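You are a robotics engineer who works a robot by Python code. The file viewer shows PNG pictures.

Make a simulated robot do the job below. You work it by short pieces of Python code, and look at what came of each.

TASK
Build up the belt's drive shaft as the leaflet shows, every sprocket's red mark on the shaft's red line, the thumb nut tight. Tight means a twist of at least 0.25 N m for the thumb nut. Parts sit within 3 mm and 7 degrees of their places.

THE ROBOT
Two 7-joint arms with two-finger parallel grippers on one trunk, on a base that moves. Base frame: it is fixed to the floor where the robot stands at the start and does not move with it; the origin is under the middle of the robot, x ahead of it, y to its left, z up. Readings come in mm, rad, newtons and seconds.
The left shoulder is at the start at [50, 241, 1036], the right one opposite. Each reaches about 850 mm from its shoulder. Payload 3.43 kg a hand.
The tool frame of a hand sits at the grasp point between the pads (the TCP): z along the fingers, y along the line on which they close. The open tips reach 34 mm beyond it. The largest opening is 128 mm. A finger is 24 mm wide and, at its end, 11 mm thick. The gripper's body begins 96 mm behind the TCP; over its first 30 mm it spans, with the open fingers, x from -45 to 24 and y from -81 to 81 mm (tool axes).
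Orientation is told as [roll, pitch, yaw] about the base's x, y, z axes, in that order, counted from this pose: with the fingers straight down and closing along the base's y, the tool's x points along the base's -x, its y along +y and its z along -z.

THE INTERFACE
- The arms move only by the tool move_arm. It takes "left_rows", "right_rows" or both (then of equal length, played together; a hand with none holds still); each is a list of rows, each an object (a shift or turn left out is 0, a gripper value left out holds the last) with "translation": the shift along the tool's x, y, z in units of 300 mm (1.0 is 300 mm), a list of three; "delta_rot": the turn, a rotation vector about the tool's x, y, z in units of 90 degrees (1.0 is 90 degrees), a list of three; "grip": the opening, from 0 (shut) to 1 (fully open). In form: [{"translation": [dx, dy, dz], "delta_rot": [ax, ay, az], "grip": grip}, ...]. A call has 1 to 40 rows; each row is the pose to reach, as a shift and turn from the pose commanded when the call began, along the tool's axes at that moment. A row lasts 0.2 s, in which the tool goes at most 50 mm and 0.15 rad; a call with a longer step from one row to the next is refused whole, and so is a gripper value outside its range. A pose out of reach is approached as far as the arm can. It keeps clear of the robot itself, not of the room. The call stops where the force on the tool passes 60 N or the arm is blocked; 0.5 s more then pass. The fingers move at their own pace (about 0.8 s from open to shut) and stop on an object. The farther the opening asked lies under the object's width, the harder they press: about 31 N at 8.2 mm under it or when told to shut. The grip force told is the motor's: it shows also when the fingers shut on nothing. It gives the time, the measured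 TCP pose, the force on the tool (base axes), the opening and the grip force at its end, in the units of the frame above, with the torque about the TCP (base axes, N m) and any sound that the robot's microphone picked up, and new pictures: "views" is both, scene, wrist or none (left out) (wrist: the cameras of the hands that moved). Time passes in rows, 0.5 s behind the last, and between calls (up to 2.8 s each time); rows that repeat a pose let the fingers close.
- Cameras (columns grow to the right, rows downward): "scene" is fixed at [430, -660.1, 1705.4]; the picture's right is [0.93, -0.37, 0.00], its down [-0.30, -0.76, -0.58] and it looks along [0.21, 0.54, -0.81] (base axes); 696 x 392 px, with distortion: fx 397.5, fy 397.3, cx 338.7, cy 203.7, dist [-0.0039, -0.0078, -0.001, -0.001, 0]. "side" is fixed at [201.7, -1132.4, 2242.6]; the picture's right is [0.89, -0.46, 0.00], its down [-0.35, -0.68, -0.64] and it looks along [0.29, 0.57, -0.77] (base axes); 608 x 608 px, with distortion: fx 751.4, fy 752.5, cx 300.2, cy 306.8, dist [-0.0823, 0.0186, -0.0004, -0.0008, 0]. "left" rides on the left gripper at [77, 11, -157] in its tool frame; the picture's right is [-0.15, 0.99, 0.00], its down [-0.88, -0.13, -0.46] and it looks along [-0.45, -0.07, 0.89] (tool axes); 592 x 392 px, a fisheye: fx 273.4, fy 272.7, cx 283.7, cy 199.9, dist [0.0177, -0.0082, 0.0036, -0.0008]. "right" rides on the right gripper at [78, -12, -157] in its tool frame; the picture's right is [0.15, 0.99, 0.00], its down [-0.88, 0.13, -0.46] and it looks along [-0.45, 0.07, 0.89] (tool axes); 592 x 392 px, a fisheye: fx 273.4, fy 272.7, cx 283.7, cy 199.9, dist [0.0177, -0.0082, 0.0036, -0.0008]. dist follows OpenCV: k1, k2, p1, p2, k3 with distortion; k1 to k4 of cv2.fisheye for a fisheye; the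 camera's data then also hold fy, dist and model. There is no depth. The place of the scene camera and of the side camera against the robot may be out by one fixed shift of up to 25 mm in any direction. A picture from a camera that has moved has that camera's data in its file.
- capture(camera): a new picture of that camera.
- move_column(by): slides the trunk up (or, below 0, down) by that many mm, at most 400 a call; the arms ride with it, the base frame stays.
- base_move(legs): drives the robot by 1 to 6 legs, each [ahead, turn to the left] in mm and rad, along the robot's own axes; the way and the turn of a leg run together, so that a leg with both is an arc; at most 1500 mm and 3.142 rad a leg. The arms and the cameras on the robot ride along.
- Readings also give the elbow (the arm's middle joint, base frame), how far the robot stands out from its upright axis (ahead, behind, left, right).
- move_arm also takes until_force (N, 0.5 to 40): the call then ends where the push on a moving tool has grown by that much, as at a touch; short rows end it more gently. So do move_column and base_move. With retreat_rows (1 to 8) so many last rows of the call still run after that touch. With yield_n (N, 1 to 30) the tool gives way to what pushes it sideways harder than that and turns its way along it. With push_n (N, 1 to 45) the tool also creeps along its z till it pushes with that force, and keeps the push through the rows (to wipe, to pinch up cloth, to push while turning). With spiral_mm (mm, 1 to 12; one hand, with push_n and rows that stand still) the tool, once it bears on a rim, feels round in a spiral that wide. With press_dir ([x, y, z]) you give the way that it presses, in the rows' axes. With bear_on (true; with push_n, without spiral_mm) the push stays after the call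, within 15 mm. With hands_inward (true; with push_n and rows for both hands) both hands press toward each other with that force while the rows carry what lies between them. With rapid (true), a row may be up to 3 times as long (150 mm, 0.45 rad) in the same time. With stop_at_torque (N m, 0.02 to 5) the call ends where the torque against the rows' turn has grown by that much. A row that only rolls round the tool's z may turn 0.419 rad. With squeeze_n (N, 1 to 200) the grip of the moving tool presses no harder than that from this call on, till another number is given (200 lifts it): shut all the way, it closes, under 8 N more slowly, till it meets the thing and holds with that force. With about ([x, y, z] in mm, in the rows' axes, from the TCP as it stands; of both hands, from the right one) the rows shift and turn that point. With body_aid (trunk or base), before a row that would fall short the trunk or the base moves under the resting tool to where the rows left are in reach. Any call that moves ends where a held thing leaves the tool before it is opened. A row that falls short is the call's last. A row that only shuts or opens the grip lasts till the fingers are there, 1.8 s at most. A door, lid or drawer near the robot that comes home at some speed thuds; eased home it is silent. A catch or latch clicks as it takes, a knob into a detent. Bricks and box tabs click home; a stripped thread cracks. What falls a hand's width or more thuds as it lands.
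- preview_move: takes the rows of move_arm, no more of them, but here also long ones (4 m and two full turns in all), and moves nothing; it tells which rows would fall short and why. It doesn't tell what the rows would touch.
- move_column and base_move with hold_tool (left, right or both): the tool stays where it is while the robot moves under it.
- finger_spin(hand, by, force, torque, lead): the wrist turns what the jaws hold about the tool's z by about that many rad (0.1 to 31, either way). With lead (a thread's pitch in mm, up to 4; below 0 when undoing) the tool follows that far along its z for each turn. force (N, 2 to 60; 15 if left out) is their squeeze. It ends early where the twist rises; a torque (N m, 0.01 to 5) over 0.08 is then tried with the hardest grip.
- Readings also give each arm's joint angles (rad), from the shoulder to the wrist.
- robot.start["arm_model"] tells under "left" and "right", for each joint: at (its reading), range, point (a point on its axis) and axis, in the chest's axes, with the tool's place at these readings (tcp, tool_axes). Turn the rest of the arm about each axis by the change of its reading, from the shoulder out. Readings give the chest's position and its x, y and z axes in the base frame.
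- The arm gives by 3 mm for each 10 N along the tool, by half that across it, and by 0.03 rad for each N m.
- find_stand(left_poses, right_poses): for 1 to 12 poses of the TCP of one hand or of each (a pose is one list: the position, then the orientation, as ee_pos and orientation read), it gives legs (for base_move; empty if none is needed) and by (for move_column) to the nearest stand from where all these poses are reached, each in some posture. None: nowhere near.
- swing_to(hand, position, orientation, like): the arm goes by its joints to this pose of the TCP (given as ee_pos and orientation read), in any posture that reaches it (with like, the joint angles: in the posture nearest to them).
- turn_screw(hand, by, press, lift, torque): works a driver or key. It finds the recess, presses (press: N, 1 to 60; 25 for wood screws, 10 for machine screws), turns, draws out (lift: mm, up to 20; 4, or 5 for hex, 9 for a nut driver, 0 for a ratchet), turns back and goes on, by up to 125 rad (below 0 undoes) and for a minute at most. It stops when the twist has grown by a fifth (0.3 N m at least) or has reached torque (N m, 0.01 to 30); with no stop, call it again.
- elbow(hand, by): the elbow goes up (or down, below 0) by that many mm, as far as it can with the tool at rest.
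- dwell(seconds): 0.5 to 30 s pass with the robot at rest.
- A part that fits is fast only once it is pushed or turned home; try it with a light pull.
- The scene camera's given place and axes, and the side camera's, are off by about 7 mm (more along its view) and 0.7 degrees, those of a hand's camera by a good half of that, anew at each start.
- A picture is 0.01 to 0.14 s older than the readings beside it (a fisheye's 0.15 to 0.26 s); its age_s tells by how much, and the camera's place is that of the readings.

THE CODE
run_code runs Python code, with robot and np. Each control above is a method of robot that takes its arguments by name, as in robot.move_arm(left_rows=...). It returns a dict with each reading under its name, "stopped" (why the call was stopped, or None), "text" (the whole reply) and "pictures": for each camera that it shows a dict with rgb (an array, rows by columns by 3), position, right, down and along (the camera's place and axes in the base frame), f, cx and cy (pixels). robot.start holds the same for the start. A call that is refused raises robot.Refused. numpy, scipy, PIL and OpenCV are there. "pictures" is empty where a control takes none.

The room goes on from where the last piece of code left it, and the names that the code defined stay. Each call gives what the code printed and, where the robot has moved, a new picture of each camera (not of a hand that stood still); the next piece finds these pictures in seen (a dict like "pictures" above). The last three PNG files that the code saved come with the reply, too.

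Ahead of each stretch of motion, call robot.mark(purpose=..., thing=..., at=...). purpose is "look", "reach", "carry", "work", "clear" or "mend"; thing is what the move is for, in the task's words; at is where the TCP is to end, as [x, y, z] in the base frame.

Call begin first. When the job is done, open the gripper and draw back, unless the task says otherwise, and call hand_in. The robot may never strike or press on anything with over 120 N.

Request:
begin()

```text
The code runs in /workdir/runs/start0.
time: 0.0
left_ee_pos: [300.4, 55.0, 1199.1]
left_orientation: [-0.002, 0.0, 0.002]
left_force: [-0.5, 0.1, 0.1]
left_wrist_torque: [0.0, 0.0, -0.01]
left_grip_width: 128.1
left_finger_force: 0.1
left_joint angles: [2.576, 0.272, -1.562, 1.318, -0.63, 2.011, -1.862]
left_elbow: [211.6, 305.2, 1293.7]
right_ee_pos: [323.3, -185.0, 1197.0]
right_orientation: [-0.001, 0.0, 0.001]
right_force: [-0.4, -0.1, 0.3]
right_wrist_torque: [0.02, 0.0, 0.01]
right_grip_width: 128.2
right_finger_force: 0.2
right_joint angles: [2.78, 0.548, -1.95, 1.438, -0.597, 2.011, -2.227]
right_elbow: [152.7, -389.0, 1290.1]
trunk travel left (down, up): [-207.0, 194.0]
robot x, y, heading: [3.0, 3.3, -0.004]
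stands out: [372.0, 280.0, 366.0, 459.0]
chest position: [-0.4, 0.5, 1036.5]
chest axes: [[1.0, 0.0, 0.0], [0.0, 1.0, 0.0], [0.0, 0.0, 1.0]]
at 0 s; pictures: scene, right, left, side
```

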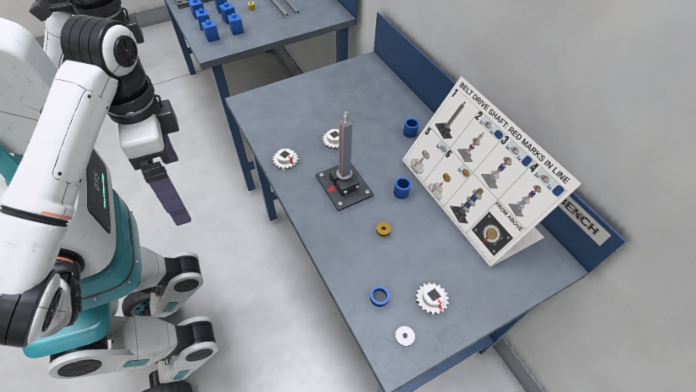

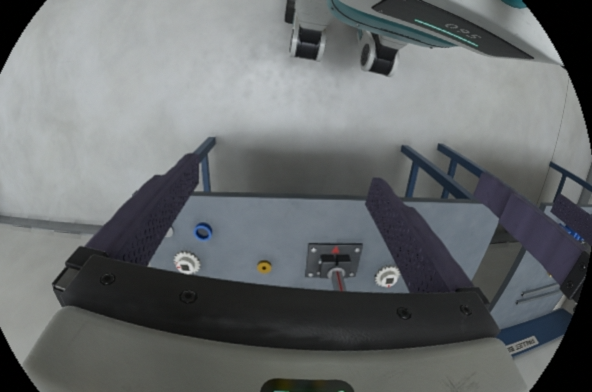

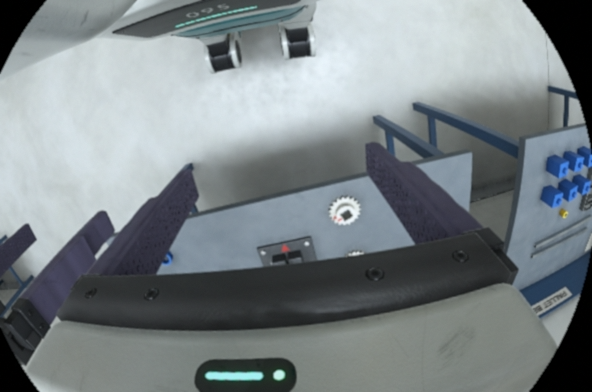

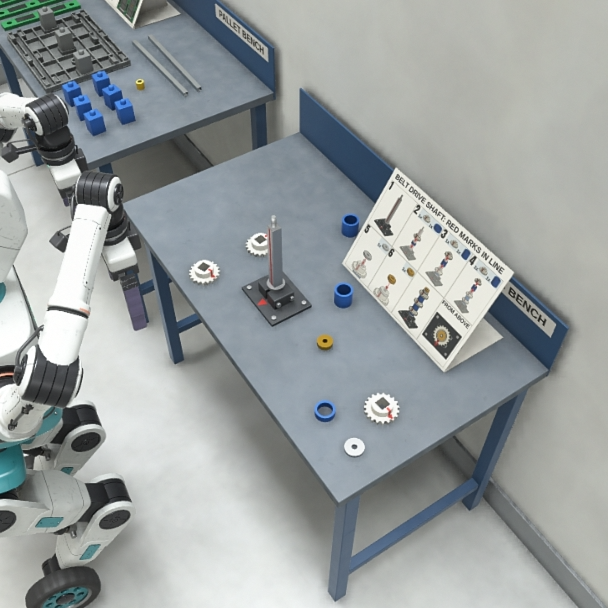

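```python
import cv2, os
from PIL import Image
print(os.getcwd())
st=robot.start
print(st.keys())
for k,p in st['pictures'].items():
    print(k,{a:(b if a!='rgb' else b.shape) for a,b in p.items()})
print(st['arm_model'])
def crop(p,x0,y0,x1,y1,s,name):
    im=p['rgb'] if isinstance(p,dict) else p
    c=np.ascontiguousarray(im[y0:y1,x0:x1]).astype(np.uint8)
    c=cv2.resize(c,None,fx=s,fy=s,interpolation=cv2.INTER_CUBIC)
    Image.fromarray(c).save(name)
crop(st['pictures']['scene'],395,70,590,275,5,'a.png')
crop(st['pictures']['side'],335,160,525,380,5,'b.png')
crop(st['pictures']['side'],170,190,420,470,4,'c.png')
```

```text
/workdir/runs/start0
dict_keys(['stopped', 'text', 'time', 'left_ee_pos', 'left_orientation', 'left_force', 'left_wrist_torque', 'left_grip_width', 'left_finger_force', 'left_joint angles', 'left_elbow', 'right_ee_pos', 'right_orientation', 'right_force', 'right_wrist_torque', 'right_grip_width', 'right_finger_force', 'right_joint angles', 'right_elbow', 'trunk travel left (down, up)', 'robot x, y, heading', 'stands out', 'chest position', 'chest axes', 'pictures', 'arm_model'])
scene {'position': array([ 430. , -660.1, 1705.4]), 'right': array([ 0.931 , -0.3651,  0.    ]), 'down': array([-0.2965, -0.7561, -0.5835]), 'along': array([ 0.213 ,  0.5432, -0.8121]), 'f': 397.5, 'cx': 338.7, 'cy': 203.7, 'fy': 397.3, 'dist': array([-0.0039, -0.0078, -0.001 , -0.001 ,  0.    ]), 'model': 'radial', 'age_s': 0.061, 'rgb': (392, 696, 3)}
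right {'position': array([ 246.8, -196. , 1351.8]), 'right': array([-1.468e-01,  9.891e-01, -8.000e-04]), 'down': array([0.8808, 0.1311, 0.4551]), 'along': array([ 0.4503,  0.0662, -0.8905]), 'f': 273.4, 'cx': 283.7, 'cy': 199.9, 'fy': 272.7, 'dist': array([ 0.0177, -0.0082,  0.0036, -0.0008]), 'model': 'fisheye', 'age_s': 0.188, 'rgb': (392, 592, 3)}
left {'position': array([ 222.5,   66.5, 1356.4]), 'right': array([1.449e-01, 9.895e-01, 2.000e-04]), 'down': array([ 0.8806, -0.129 ,  0.456 ]), 'along': array([ 0.4511, -0.0659, -0.89  ]), 'f': 273.4, 'cx': 283.7, 'cy': 199.9, 'fy': 272.7, 'dist': array([ 0.0177, -0.0082,  0.0036, -0.0008]), 'model': 'fisheye', 'age_s': 0.194, 'rgb': (392, 592, 3)}
side {'position': array([  201.7, -1132.4,  2242.6]), 'right': array([ 0.8892, -0.4575,  0.    ]), 'down': array([-0.3519, -0.6839, -0.6391]), 'along': array([ 0.2924,  0.5683, -0.7692]), 'f': 751.4, 'cx': 300.2, 'cy': 306.8, 'fy': 752.5, 'dist': array([-0.0823,  0.0186, -0.0004, -0.0008,  0.    ]), 'model': 'radial', 'age_s': 0.048, 'rgb': (608, 608, 3)}
{'left': {'at': [2.5768, 0.27175, -1.56277, 1.3186, -0.63024, 2.00992, -1.86192], 'range': [[-1.15192, 2.96706], [-0.40143, 2.56563], [-2.56563, 2.56563], [0.03491, 2.51327], [-2.86234, 2.86234], [-2.00713, 2.00713], [-3.00197, 3.00197]], 'point': [[50.0, 176.8, 0.0], [50.0, 241.2, 0.0], [97.9, 266.1, 75.7], [212.6, 305.1, 256.9], [246.9, 232.0, 312.5], [300.2, 55.3, 399.5], [300.2, 55.2, 344.5]], 'axis': [[0.0, -1.0, 0.0], [-0.8447, 0.0, 0.5352], [-0.5155, -0.2684, -0.8137], [0.8459, -0.0078, -0.5333], [-0.2612, 0.8658, -0.4268], [0.9574, 0.2886, -0.0004], [-0.0001, 0.0018, 1.0]], 'slides': [False, False, False, False, False, False, False], 'tcp': [300.2, 54.9, 163.5], 'tool_axes': [[-1.0, -0.0017, -0.0001], [-0.0017, 1.0, -0.0018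], [0.0001, -0.0018, -1.0]]}, 'right': {'at': [2.78101, 0.54786, -1.94988, 1.4378, -0.5962, 2.00992, -2.22721], 'range': [[-1.15192, 2.96706], [-0.40143, 2.56563], [-2.56563, 2.56563], [0.03491, 2.51327], [-2.86234, 2.86234], [-2.00713, 2.00713], [-3.00197, 3.00197]], 'point': [[50.0, -176.7, 0.0], [50.0, -241.1, 0.0], [78.0, -289.6, 74.3], [153.7, -386.7, 254.1], [211.3, -330.3, 309.9], [324.0, -184.1, 396.6], [324.0, -184.1, 341.6]], 'axis': [[0.0, -1.0, 0.0], [0.9357, 0.0, -0.3528], [0.3012, -0.5208, 0.7988], [-0.8013, 0.3159, 0.5081], [0.5524, 0.717, 0.4252], [-0.7921, 0.6103, -0.0001], [0.0001, 0.0, -1.0]], 'slides': [False, False, False, False, False, False, False], 'tcp': [324.0, -184.1, 160.6], 'tool_axes': [[-1.0, 0.0, -0.0001], [0.0, 1.0, 0.0], [0.0001, 0.0, -1.0]]}}
at 0 s; pictures: a.png, b.png, c.png
```

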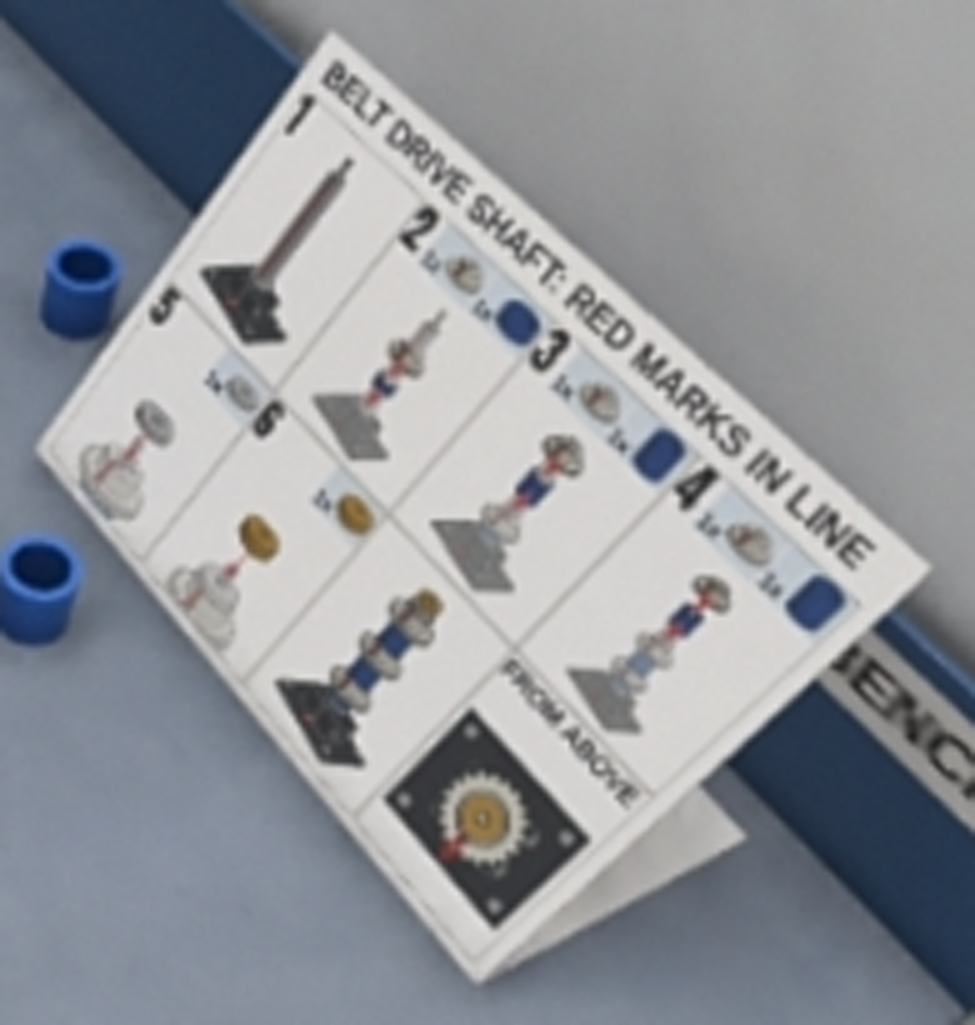

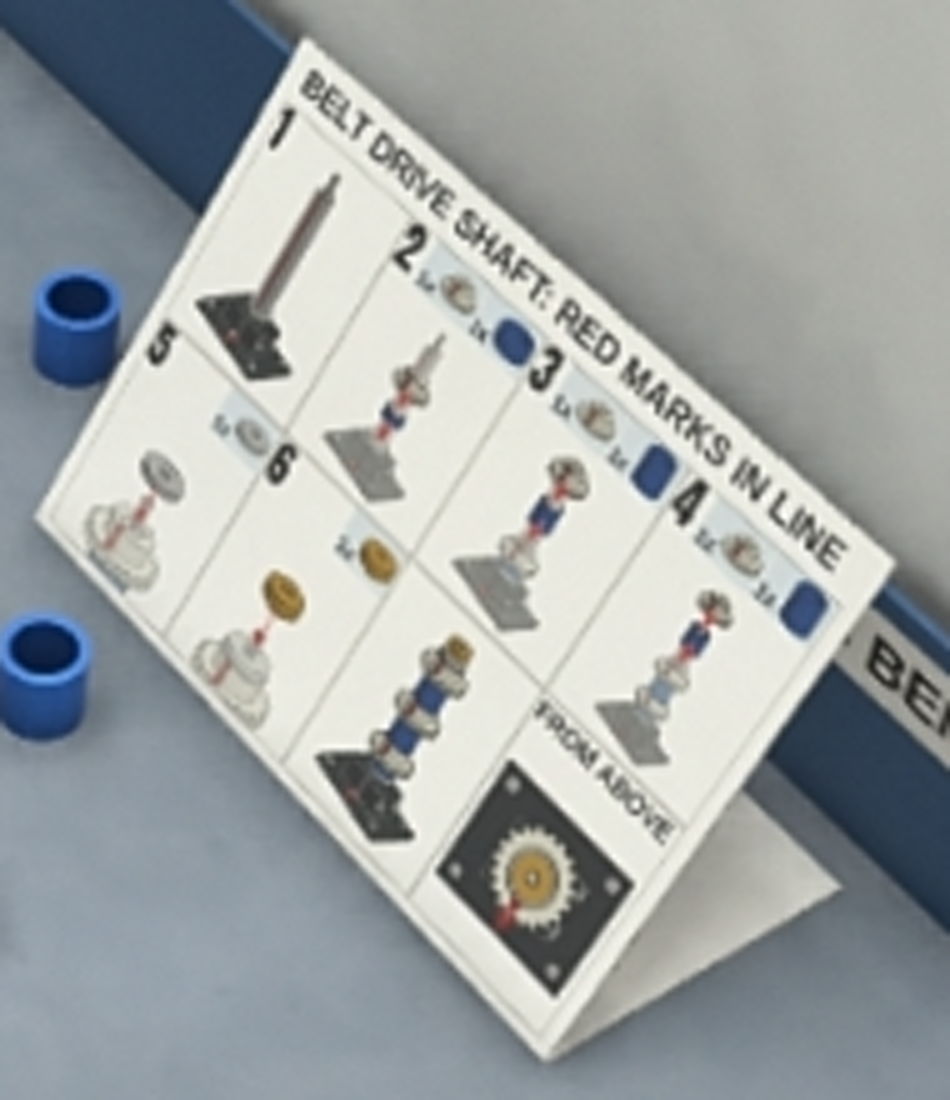

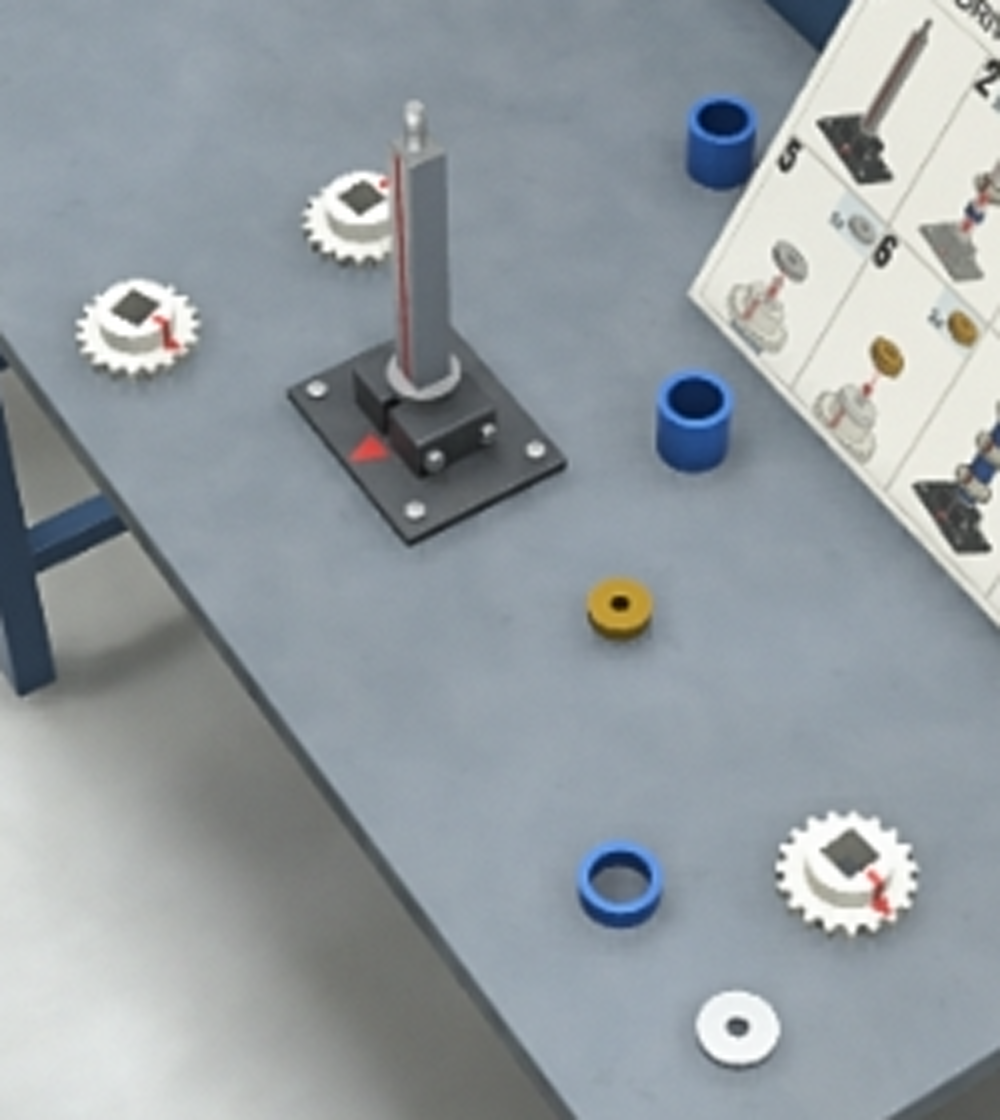

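```python
def avg(cam,n=6):
    ps=[robot.capture(camera=cam) for _ in range(n)]
    ps=[p['pictures'][cam] if 'pictures' in p else p for p in ps]
    q=dict(ps[-1]); q['rgb']=np.mean([p['rgb'].astype(np.float32) for p in ps],0).round().astype(np.uint8)
    return q
SC=avg('scene'); SD=avg('side')
def rect(p,pts,name,W=1400,H=900):
    M=cv2.getPerspectiveTransform(np.float32(pts),np.float32([[0,0],[W,0],[W,H],[0,H]]))
    o=cv2.warpPerspective(p['rgb'],M,(W,H),flags=cv2.INTER_LANCZOS4)
    Image.fromarray(o).save(name); return o
a=rect(SC,[(395+x/5-.4,70+y/5-.4) for x,y in [(333,32),(932,568),(480,982),(35,447)]],'a.png')
b=rect(SD,[(335+x/5-.4,160+y/5-.4) for x,y in [(305,36),(897,562),(548,1062),(34,515)]],'b.png')
r=robot.capture(camera='right'); print(r.keys(), r.get('time'))
```

```text
dict_keys(['stopped', 'text', 'taken', 'pictures']) None
at 0 s; pictures: a.png, b.png
```

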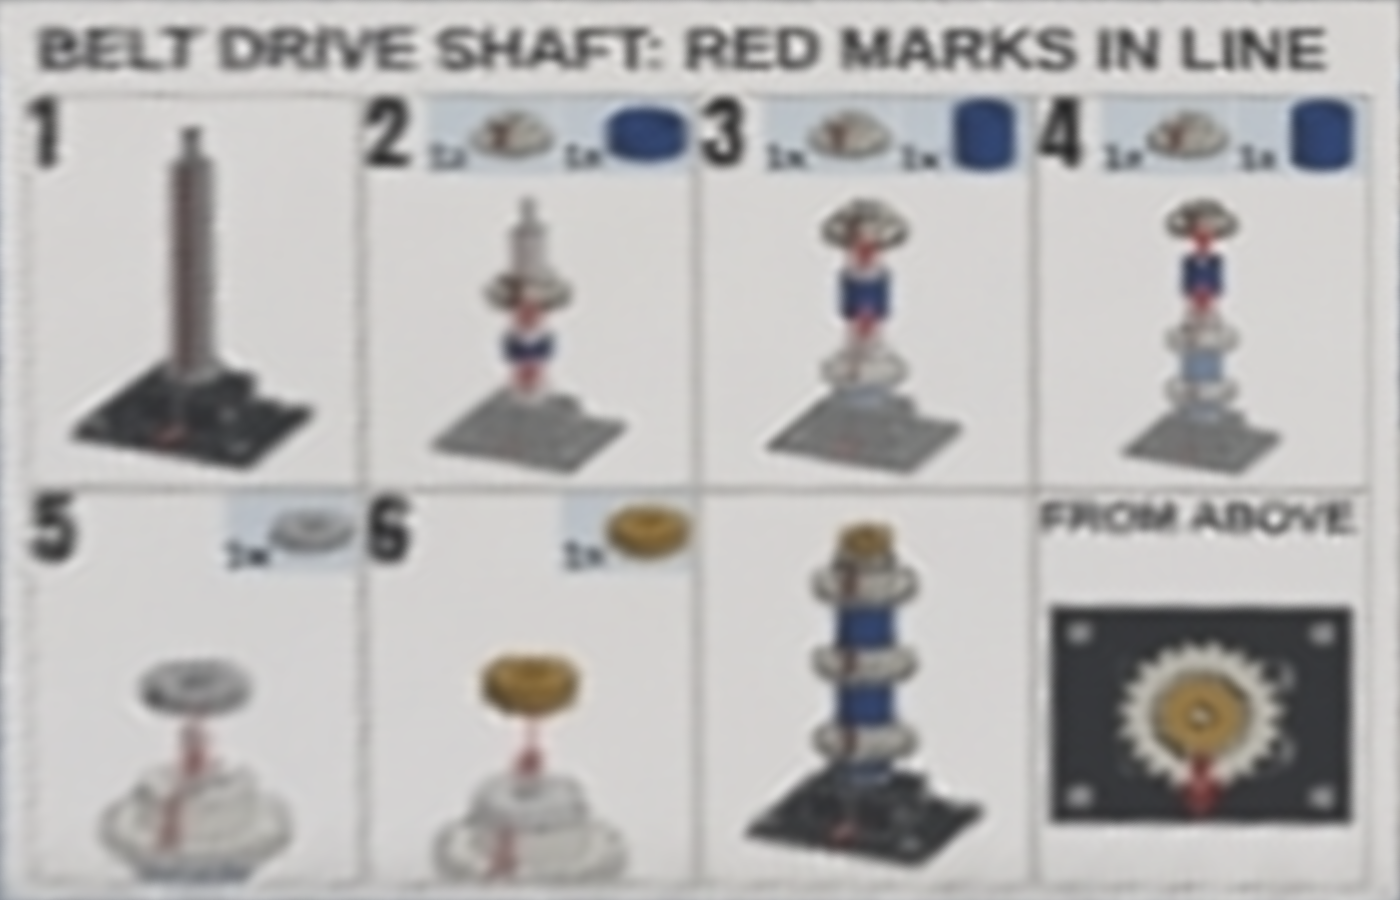

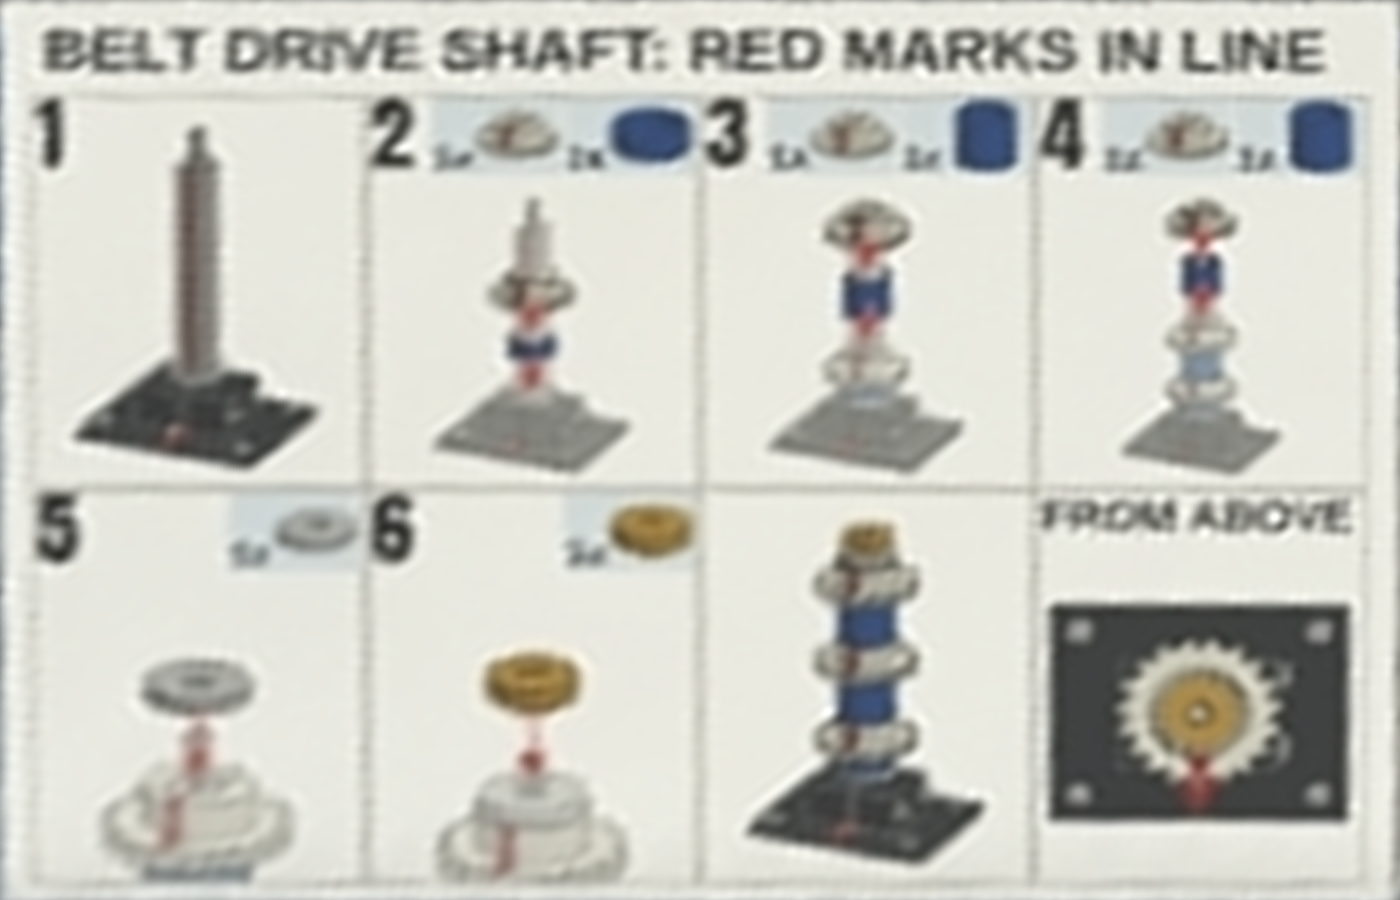

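```python
from scipy.spatial.transform import Rotation as Rot
from scipy.optimize import least_squares
def Kmat(p): return np.array([[p['f'],0,p['cx']],[0,p['fy'],p['cy']],[0,0,1.]])
def Rcam(p):
    R=np.array([p['right'],p['down'],p['along']],float); u,s,vt=np.linalg.svd(R); return u@vt
def proj(p,X):
    X=np.atleast_2d(np.asarray(X,float)); Xc=(X-p['position'])@Rcam(p).T
    d=np.asarray(p['dist'],float)
    if p['model']=='fisheye':
        r=np.hypot(Xc[:,0],Xc[:,1])+1e-12; th=np.arctan2(r,Xc[:,2])
        td=th*(1+d[0]*th**2+d[1]*th**4+d[2]*th**6+d[3]*th**8)
        return np.c_[p['f']*td*Xc[:,0]/r+p['cx'],p['fy']*td*Xc[:,1]/r+p['cy']]
    uv,_=cv2.projectPoints(Xc.reshape(-1,1,3),np.zeros(3),np.zeros(3),Kmat(p),d); return uv.reshape(-1,2)
def ray(p,uv):
    uv=np.asarray(uv,float).reshape(-1,1,2); d=np.asarray(p['dist'],float)
    if p['model']=='fisheye': n=cv2.fisheye.undistortPoints(uv,Kmat(p),d)
    else: n=cv2.undistortPoints(uv,Kmat(p),d)
    n=n.reshape(-1,2); v=np.c_[n,np.ones(len(n))]@Rcam(p); return v/np.linalg.norm(v,axis=1,keepdims=True)
def onz(p,uv,z):
    v=ray(p,uv); t=(z-p['position'][2])/v[:,2]; return (p['position']+v*t[:,None]).squeeze()
def tri(obs):
    A=np.zeros((3,3)); b=np.zeros(3)
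    for p,uv in obs:
        v=ray(p,uv)[0]; M=np.eye(3)-np.outer(v,v); A+=M; b+=M@p['position']
    X=np.linalg.solve(A,b)
    return X,[np.round(proj(p,X)[0]-uv,1) for p,uv in obs]
def zoom(p,x0,y0,x1,y1,s,pts=None,grid=10,gain=1.0):
    im=p['rgb'] if isinstance(p,dict) else p
    c=np.ascontiguousarray(im[y0:y1,x0:x1]).astype(np.float32)
    c=np.clip(cv2.resize(c,None,fx=s,fy=s,interpolation=cv2.INTER_CUBIC)*gain,0,255).astype(np.uint8)
    if grid:
        for x in range(-(-x0//grid)*grid,x1,grid):
            X=int((x-x0+.5)*s); cv2.line(c,(X,0),(X,8),(255,255,0),1); cv2.putText(c,str(x),(X-12,20),0,0.4,(255,255,0),1)
        for y in range(-(-y0//grid)*grid,y1,grid):
            Y=int((y-y0+.5)*s); cv2.line(c,(0,Y),(8,Y),(255,255,0),1); cv2.putText(c,str(y),(10,Y+4),0,0.4,(255,255,0),1)
    if pts is not None:
        for u,v in np.atleast_2d(pts):
            cv2.circle(c,(int(round((u-x0+.5)*s-.5)),int(round((v-y0+.5)*s-.5))),1,(0,255,0),-1)
    return c
def save(c,n): Image.fromarray(c).save(n)
R0=avg('right'); L0=avg('left')
save(zoom(SC,265,100,430,245,7),'a.png')
save(zoom(SC,355,270,460,355,9),'b.png')
save(zoom(R0,160,200,420,300,5),'c.png')
```

```text
at 0 s; pictures: a.png, b.png, c.png
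```

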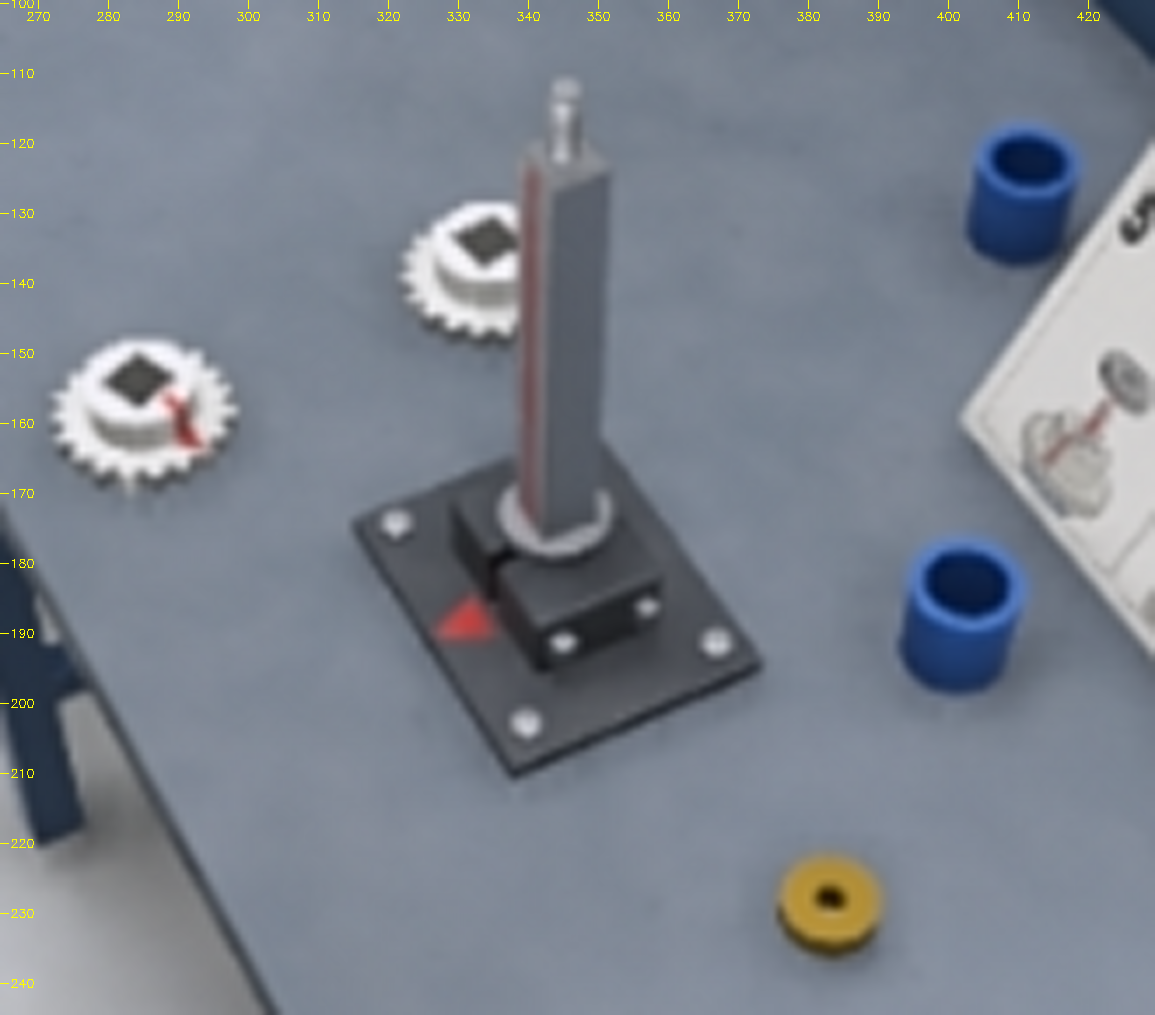

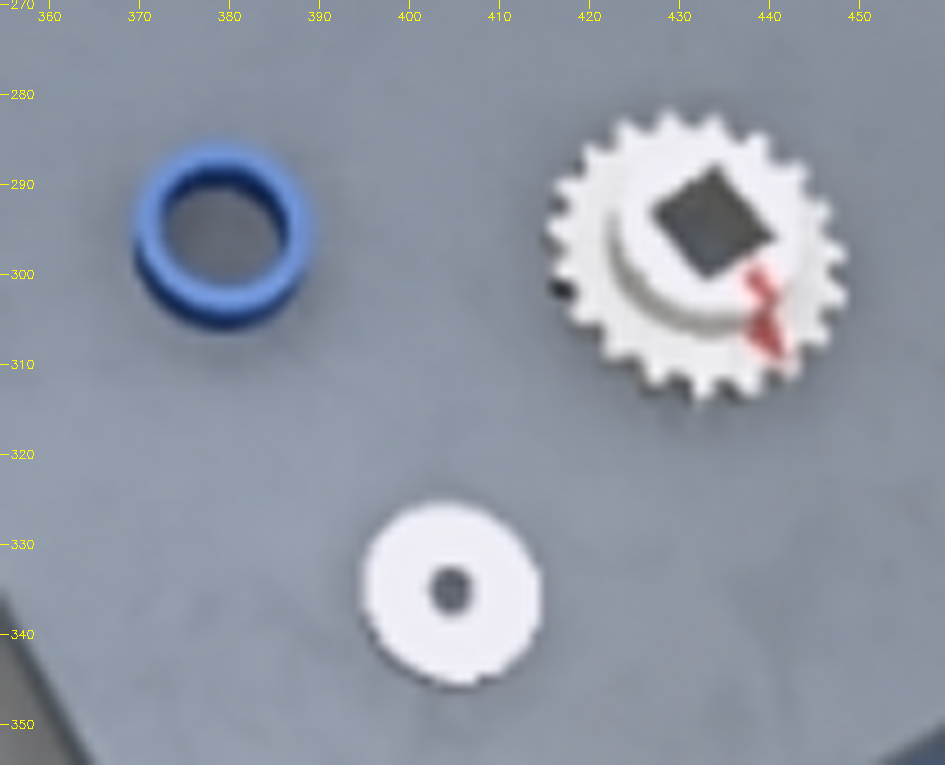

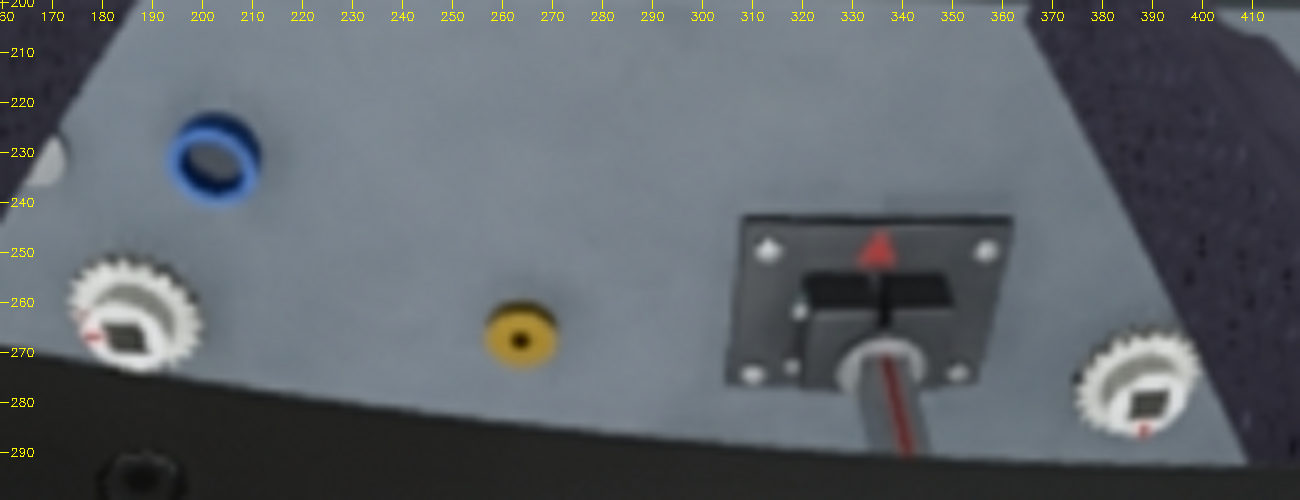

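```python
save(zoom(SD,180,205,370,360,6),'a.png')
save(zoom(SD,305,380,410,465,9),'b.png')
save(zoom(L0,240,180,380,275,8),'c.png')
```

```text
at 0 s; pictures: a.png, b.png, c.png
```

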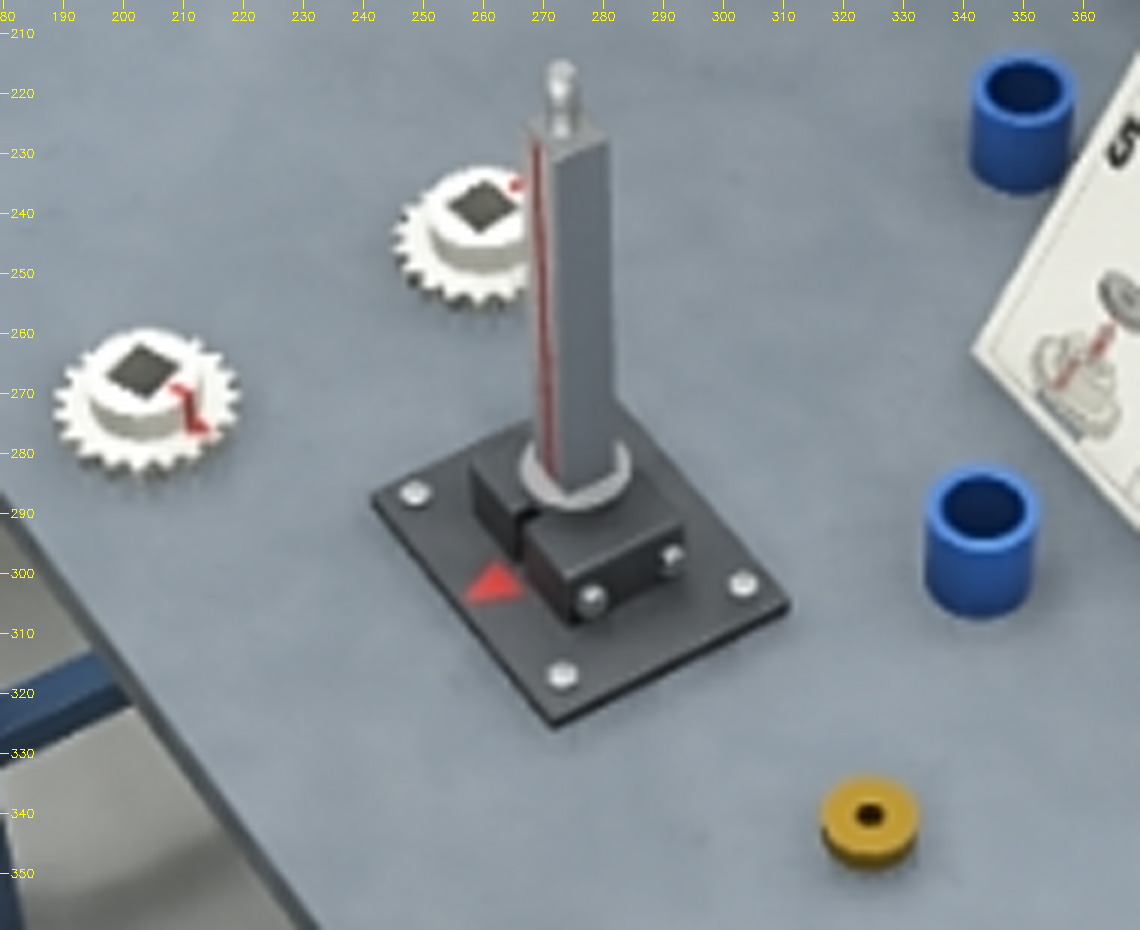

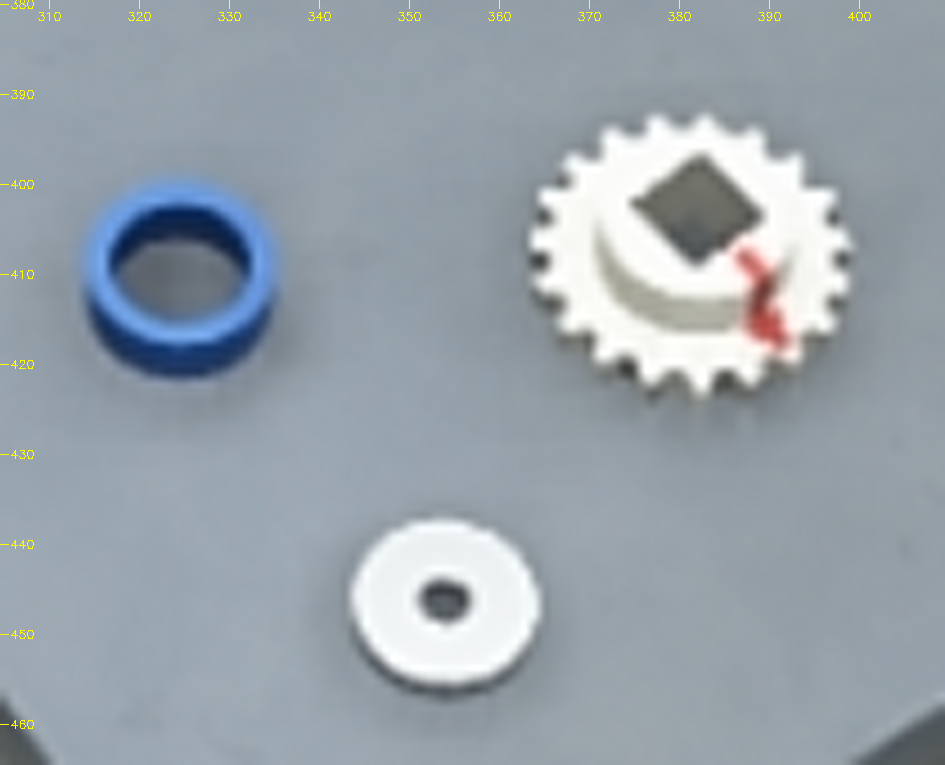

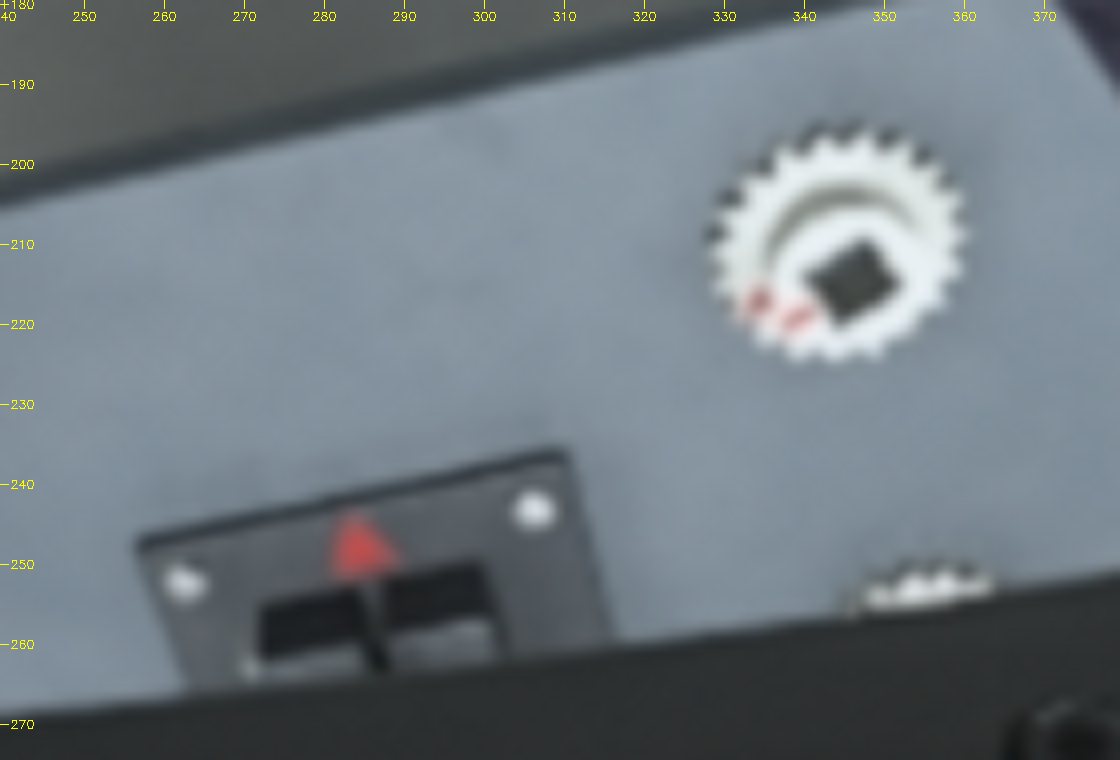

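```python
def zp(o,s,X,Y): return np.array([o[0]+(X+.5)/s-.5,o[1]+(Y+.5)/s-.5])
OBS=[]
def add(p,cam,o,s,d):
    for k,(X,Y) in d.items(): OBS.append((p,cam,k,zp(o,s,X,Y)))
add(SC,'scene',(265,100),7,dict(FL=(396,522),FR=(526,722),BR=(716,642),nut=(830,897),A=(138,379),B=(489,241),l1=(966,583),l2=(1027,161),tip=(566,88)))
add(SC,'scene',(355,270),9,dict(sh=(224,227),C=(712,223),w=(451,591)))
add(SD,'side',(180,205),6,dict(FL=(415,492),FR=(563,675),BR=(743,583),nut=(870,815),A=(143,370),B=(483,206),l1=(982,508),l2=(1023,88),tip=(561,68)))
add(SD,'side',(305,380),9,dict(sh=(180,261),C=(698,209),w=(445,600)))
add(R0,'right',(160,200),5,dict(FL=(987,250),FR=(768,250),BR=(753,374),nut=(520,341),sh=(213,167),C=(124,338),B=(1148,404)))
add(L0,'left',(240,180),8,dict(FL=(534,509),FR=(184,582),A=(852,281)))
def corr(p,c):
    q=dict(p); R=Rcam(p); q['position']=p['position']+R.T@c[:3]
    R2=(R.T@Rot.from_rotvec(c[3:6]).as_matrix()).T
    q['right'],q['down'],q['along']=R2; return q
cams=['scene','side','right','left']
def BA(OBS):
    names=sorted({o[2] for o in OBS})
    X0=[tri([(p,uv) for p,c,k,uv in OBS if k==n])[0] for n in names]
    def f(x):
        C={c:x[6*i:6*i+6] for i,c in enumerate(cams)}; X=dict(zip(names,x[24:].reshape(-1,3)))
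        r=[(proj(corr(p,C[c]),X[k])[0]-uv)/0.3 for p,c,k,uv in OBS]
        for c in cams:
            s=(12,.008) if c in('scene','side') else (2.5,.004)
            r+= [C[c][:3]/s[0],C[c][3:]/s[1]]
        r.append(np.array([X['FL'][2]-X['FR'][2],X['FL'][2]-X['BR'][2],X['A'][2]-X['B'][2],X['A'][2]-X['C'][2]])/0.3)
        r.append((X['tip'][:2]-(X['FL'][:2]+X['BR'][:2])/2)/0.5)
        r.append(np.array([X['l1'][2]-X['l2'][2]])/.3)
        return np.concatenate(r)
    s=least_squares(f,np.r_[np.zeros(24),np.ravel(X0)],x_scale='jac')
    cov=np.linalg.inv(s.jac.T@s.jac); sd=np.sqrt(np.diag(cov))
    C={c:s.x[6*i:6*i+6] for i,c in enumerate(cams)}; X=dict(zip(names,s.x[24:].reshape(-1,3)))
    print('cost',s.cost,len(s.fun)-len(s.x))
    for c in cams: print(c,C[c][:3].round(1),np.degrees(C[c][3:]).round(2))
    for i,n in enumerate(names): print(n,X[n].round(1),sd[24+3*i:27+3*i].round(1))
    return C,X
np.set_printoptions(suppress=True,linewidth=150)
CC,XX=BA(OBS)
```

```text
cost 5.1825865899249655 39
scene [-3.3  7.4 -3.9] [-0.41  0.14 -0.22]
side [0.4 4.9 3.4] [-0.12 -0.31 -0.5 ]
right [ 0.1 -1.1 -0.1] [0.09 0.04 0.22]
left [ 0.6  1.5 -0. ] [-0.18  0.07 -0.06]
A [574.7 170.1 791.7] [3.7 3.6 5.5]
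B [749.1 194.5 791.6] [4.9 3.9 5.5]
BR [759.6 -44.4 776.4] [4.7 2.8 5.5]
C [ 779.2 -400.9  791.7] [4.8 3.4 5.5]
FL [656.6  64.8 776.4] [4.1 3.1 5.5]
FR [670.3 -54.6 776.4] [4.1 2.7 5.5]
l1 [859.9 -69.3 799.5] [ 8.2 10.  14.6]
l2 [999.3 145.5 799.5] [10.2 12.6 14.6]
nut [ 749.6 -177.8  779.6] [4.6 2.7 5.6]
sh [ 659.6 -349.   778.5] [4.  3.1 5.5]
tip [ 708.2   10.2 1050. ] [4.4 2.9 4.1]
w [ 675.4 -458.5  768.4] [4.4 4.1 7.5]
at 0 s; pictures: none, as the robot has not moved
```

```python
SCc=corr(SC,CC['scene']); SDc=corr(SD,CC['side']); R0c=corr(R0,CC['right']); L0c=corr(L0,CC['left'])
ZT=764
for nm,uvs in dict(nearleft=((226,98),(123,203)),nearright=(None,(337,503)),farright=((587,272),(549,372))).items():
    print(nm,[onz(p,uv,ZT).round() for p,uv in zip((SCc,SDc),uvs) if uv])
print('leaflet',onz(SCc,(402,159),ZT),onz(SCc,(491,266),ZT),tri([(SCc,(461.2,76)),(SDc,(395.6,166.8))]),tri([(SCc,(581,183.2)),(SDc,(514,272))]))
def ortho(p,c,z,half=50,s=4):
    n=int(2*half*s); g=(np.arange(n)+.5)/s-half
    # up = +x, right = -y
    Y,X=np.meshgrid(c[1]-g,c[0]-g)
    uv=proj(p,np.c_[X.ravel(),Y.ravel(),np.full(X.size,z)]).astype(np.float32).reshape(n,n,2)
    return cv2.remap(p['rgb'],uv[...,0],uv[...,1],cv2.INTER_CUBIC)
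def og(p,c,z,half=50,s=4,step=10):
    o=ortho(p,c,z,half,s).copy()
    for i in range(-int(half//step),int(half//step)+1):
        for j in range(-int(half//step),int(half//step)+1):
            cv2.circle(o,(int((half+i*step)*s),int((half+j*step)*s)),1 if (i or j) else 2,(0,255,0),-1)
    return o
rows=[np.hstack([og(p,XX[k],XX[k][2],45,4) for k in ('A','B','C')]) for p in (SCc,SDc)]
rows.append(np.hstack([og(p,XX[k],XX[k][2],45,4) for p,k in ((L0c,'A'),(R0c,'B'),(R0c,'C'))]))
save(np.vstack(rows),'a.png')
save(np.vstack([np.hstack([og(p,XX[k],XX[k][2],35,4) for k in ('sh','w','nut','l1','l2')]) for p in (SCc,SDc)]),'b.png')
def vert(p,c,z0,z1,half=50,s=3):
    d=np.array(c[:2])-p['position'][:2]; d/=np.linalg.norm(d); r=np.array([d[1],-d[0]])
    g=(np.arange(int(2*half*s))+.5)/s-half; h=z1-(np.arange(int((z1-z0)*s))+.5)/s
    G,H=np.meshgrid(g,h)
    uv=proj(p,np.c_[c[0]+G.ravel()*r[0],c[1]+G.ravel()*r[1],H.ravel()]).astype(np.float32).reshape(*G.shape,2)
    o=cv2.remap(p['rgb'],uv[...,0],uv[...,1],cv2.INTER_CUBIC)
    for z in range(int(z0//10*10),int(z1),10):
        Y=int((z1-z)*s); cv2.line(o,(0,Y),(8,Y),(255,255,0),1); cv2.putText(o,str(z),(10,Y+4),0,0.4,(255,255,0),1); cv2.circle(o,(int(half*s),Y),1,(0,255,0),-1)
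    return o
save(np.hstack([vert(p,XX[k],730,1070,40) for k in('tip','l1','l2') for p in (SCc,SDc)]),'c.png')
```

```text
nearleft [array([463., 526., 764.]), array([466., 530., 764.])]
nearright [array([ 579., -559.,  764.])]
farright [array([1193., -485.,  764.]), array([1192., -494.,  764.])]
leaflet [918.50445451  40.79176562 764.        ] [ 968.83434783 -378.36250702  764.        ] (array([1066.88678403,   57.11564166, 1025.21443296]), [array([-0.1, -0.2]), array([0.2, 0.3])]) (array([1117.20332778, -359.69844805, 1023.93800903]), [array([ 0., -0.]), array([-0.,  0.])])
at 0 s; pictures: a.png, b.png, c.png
```

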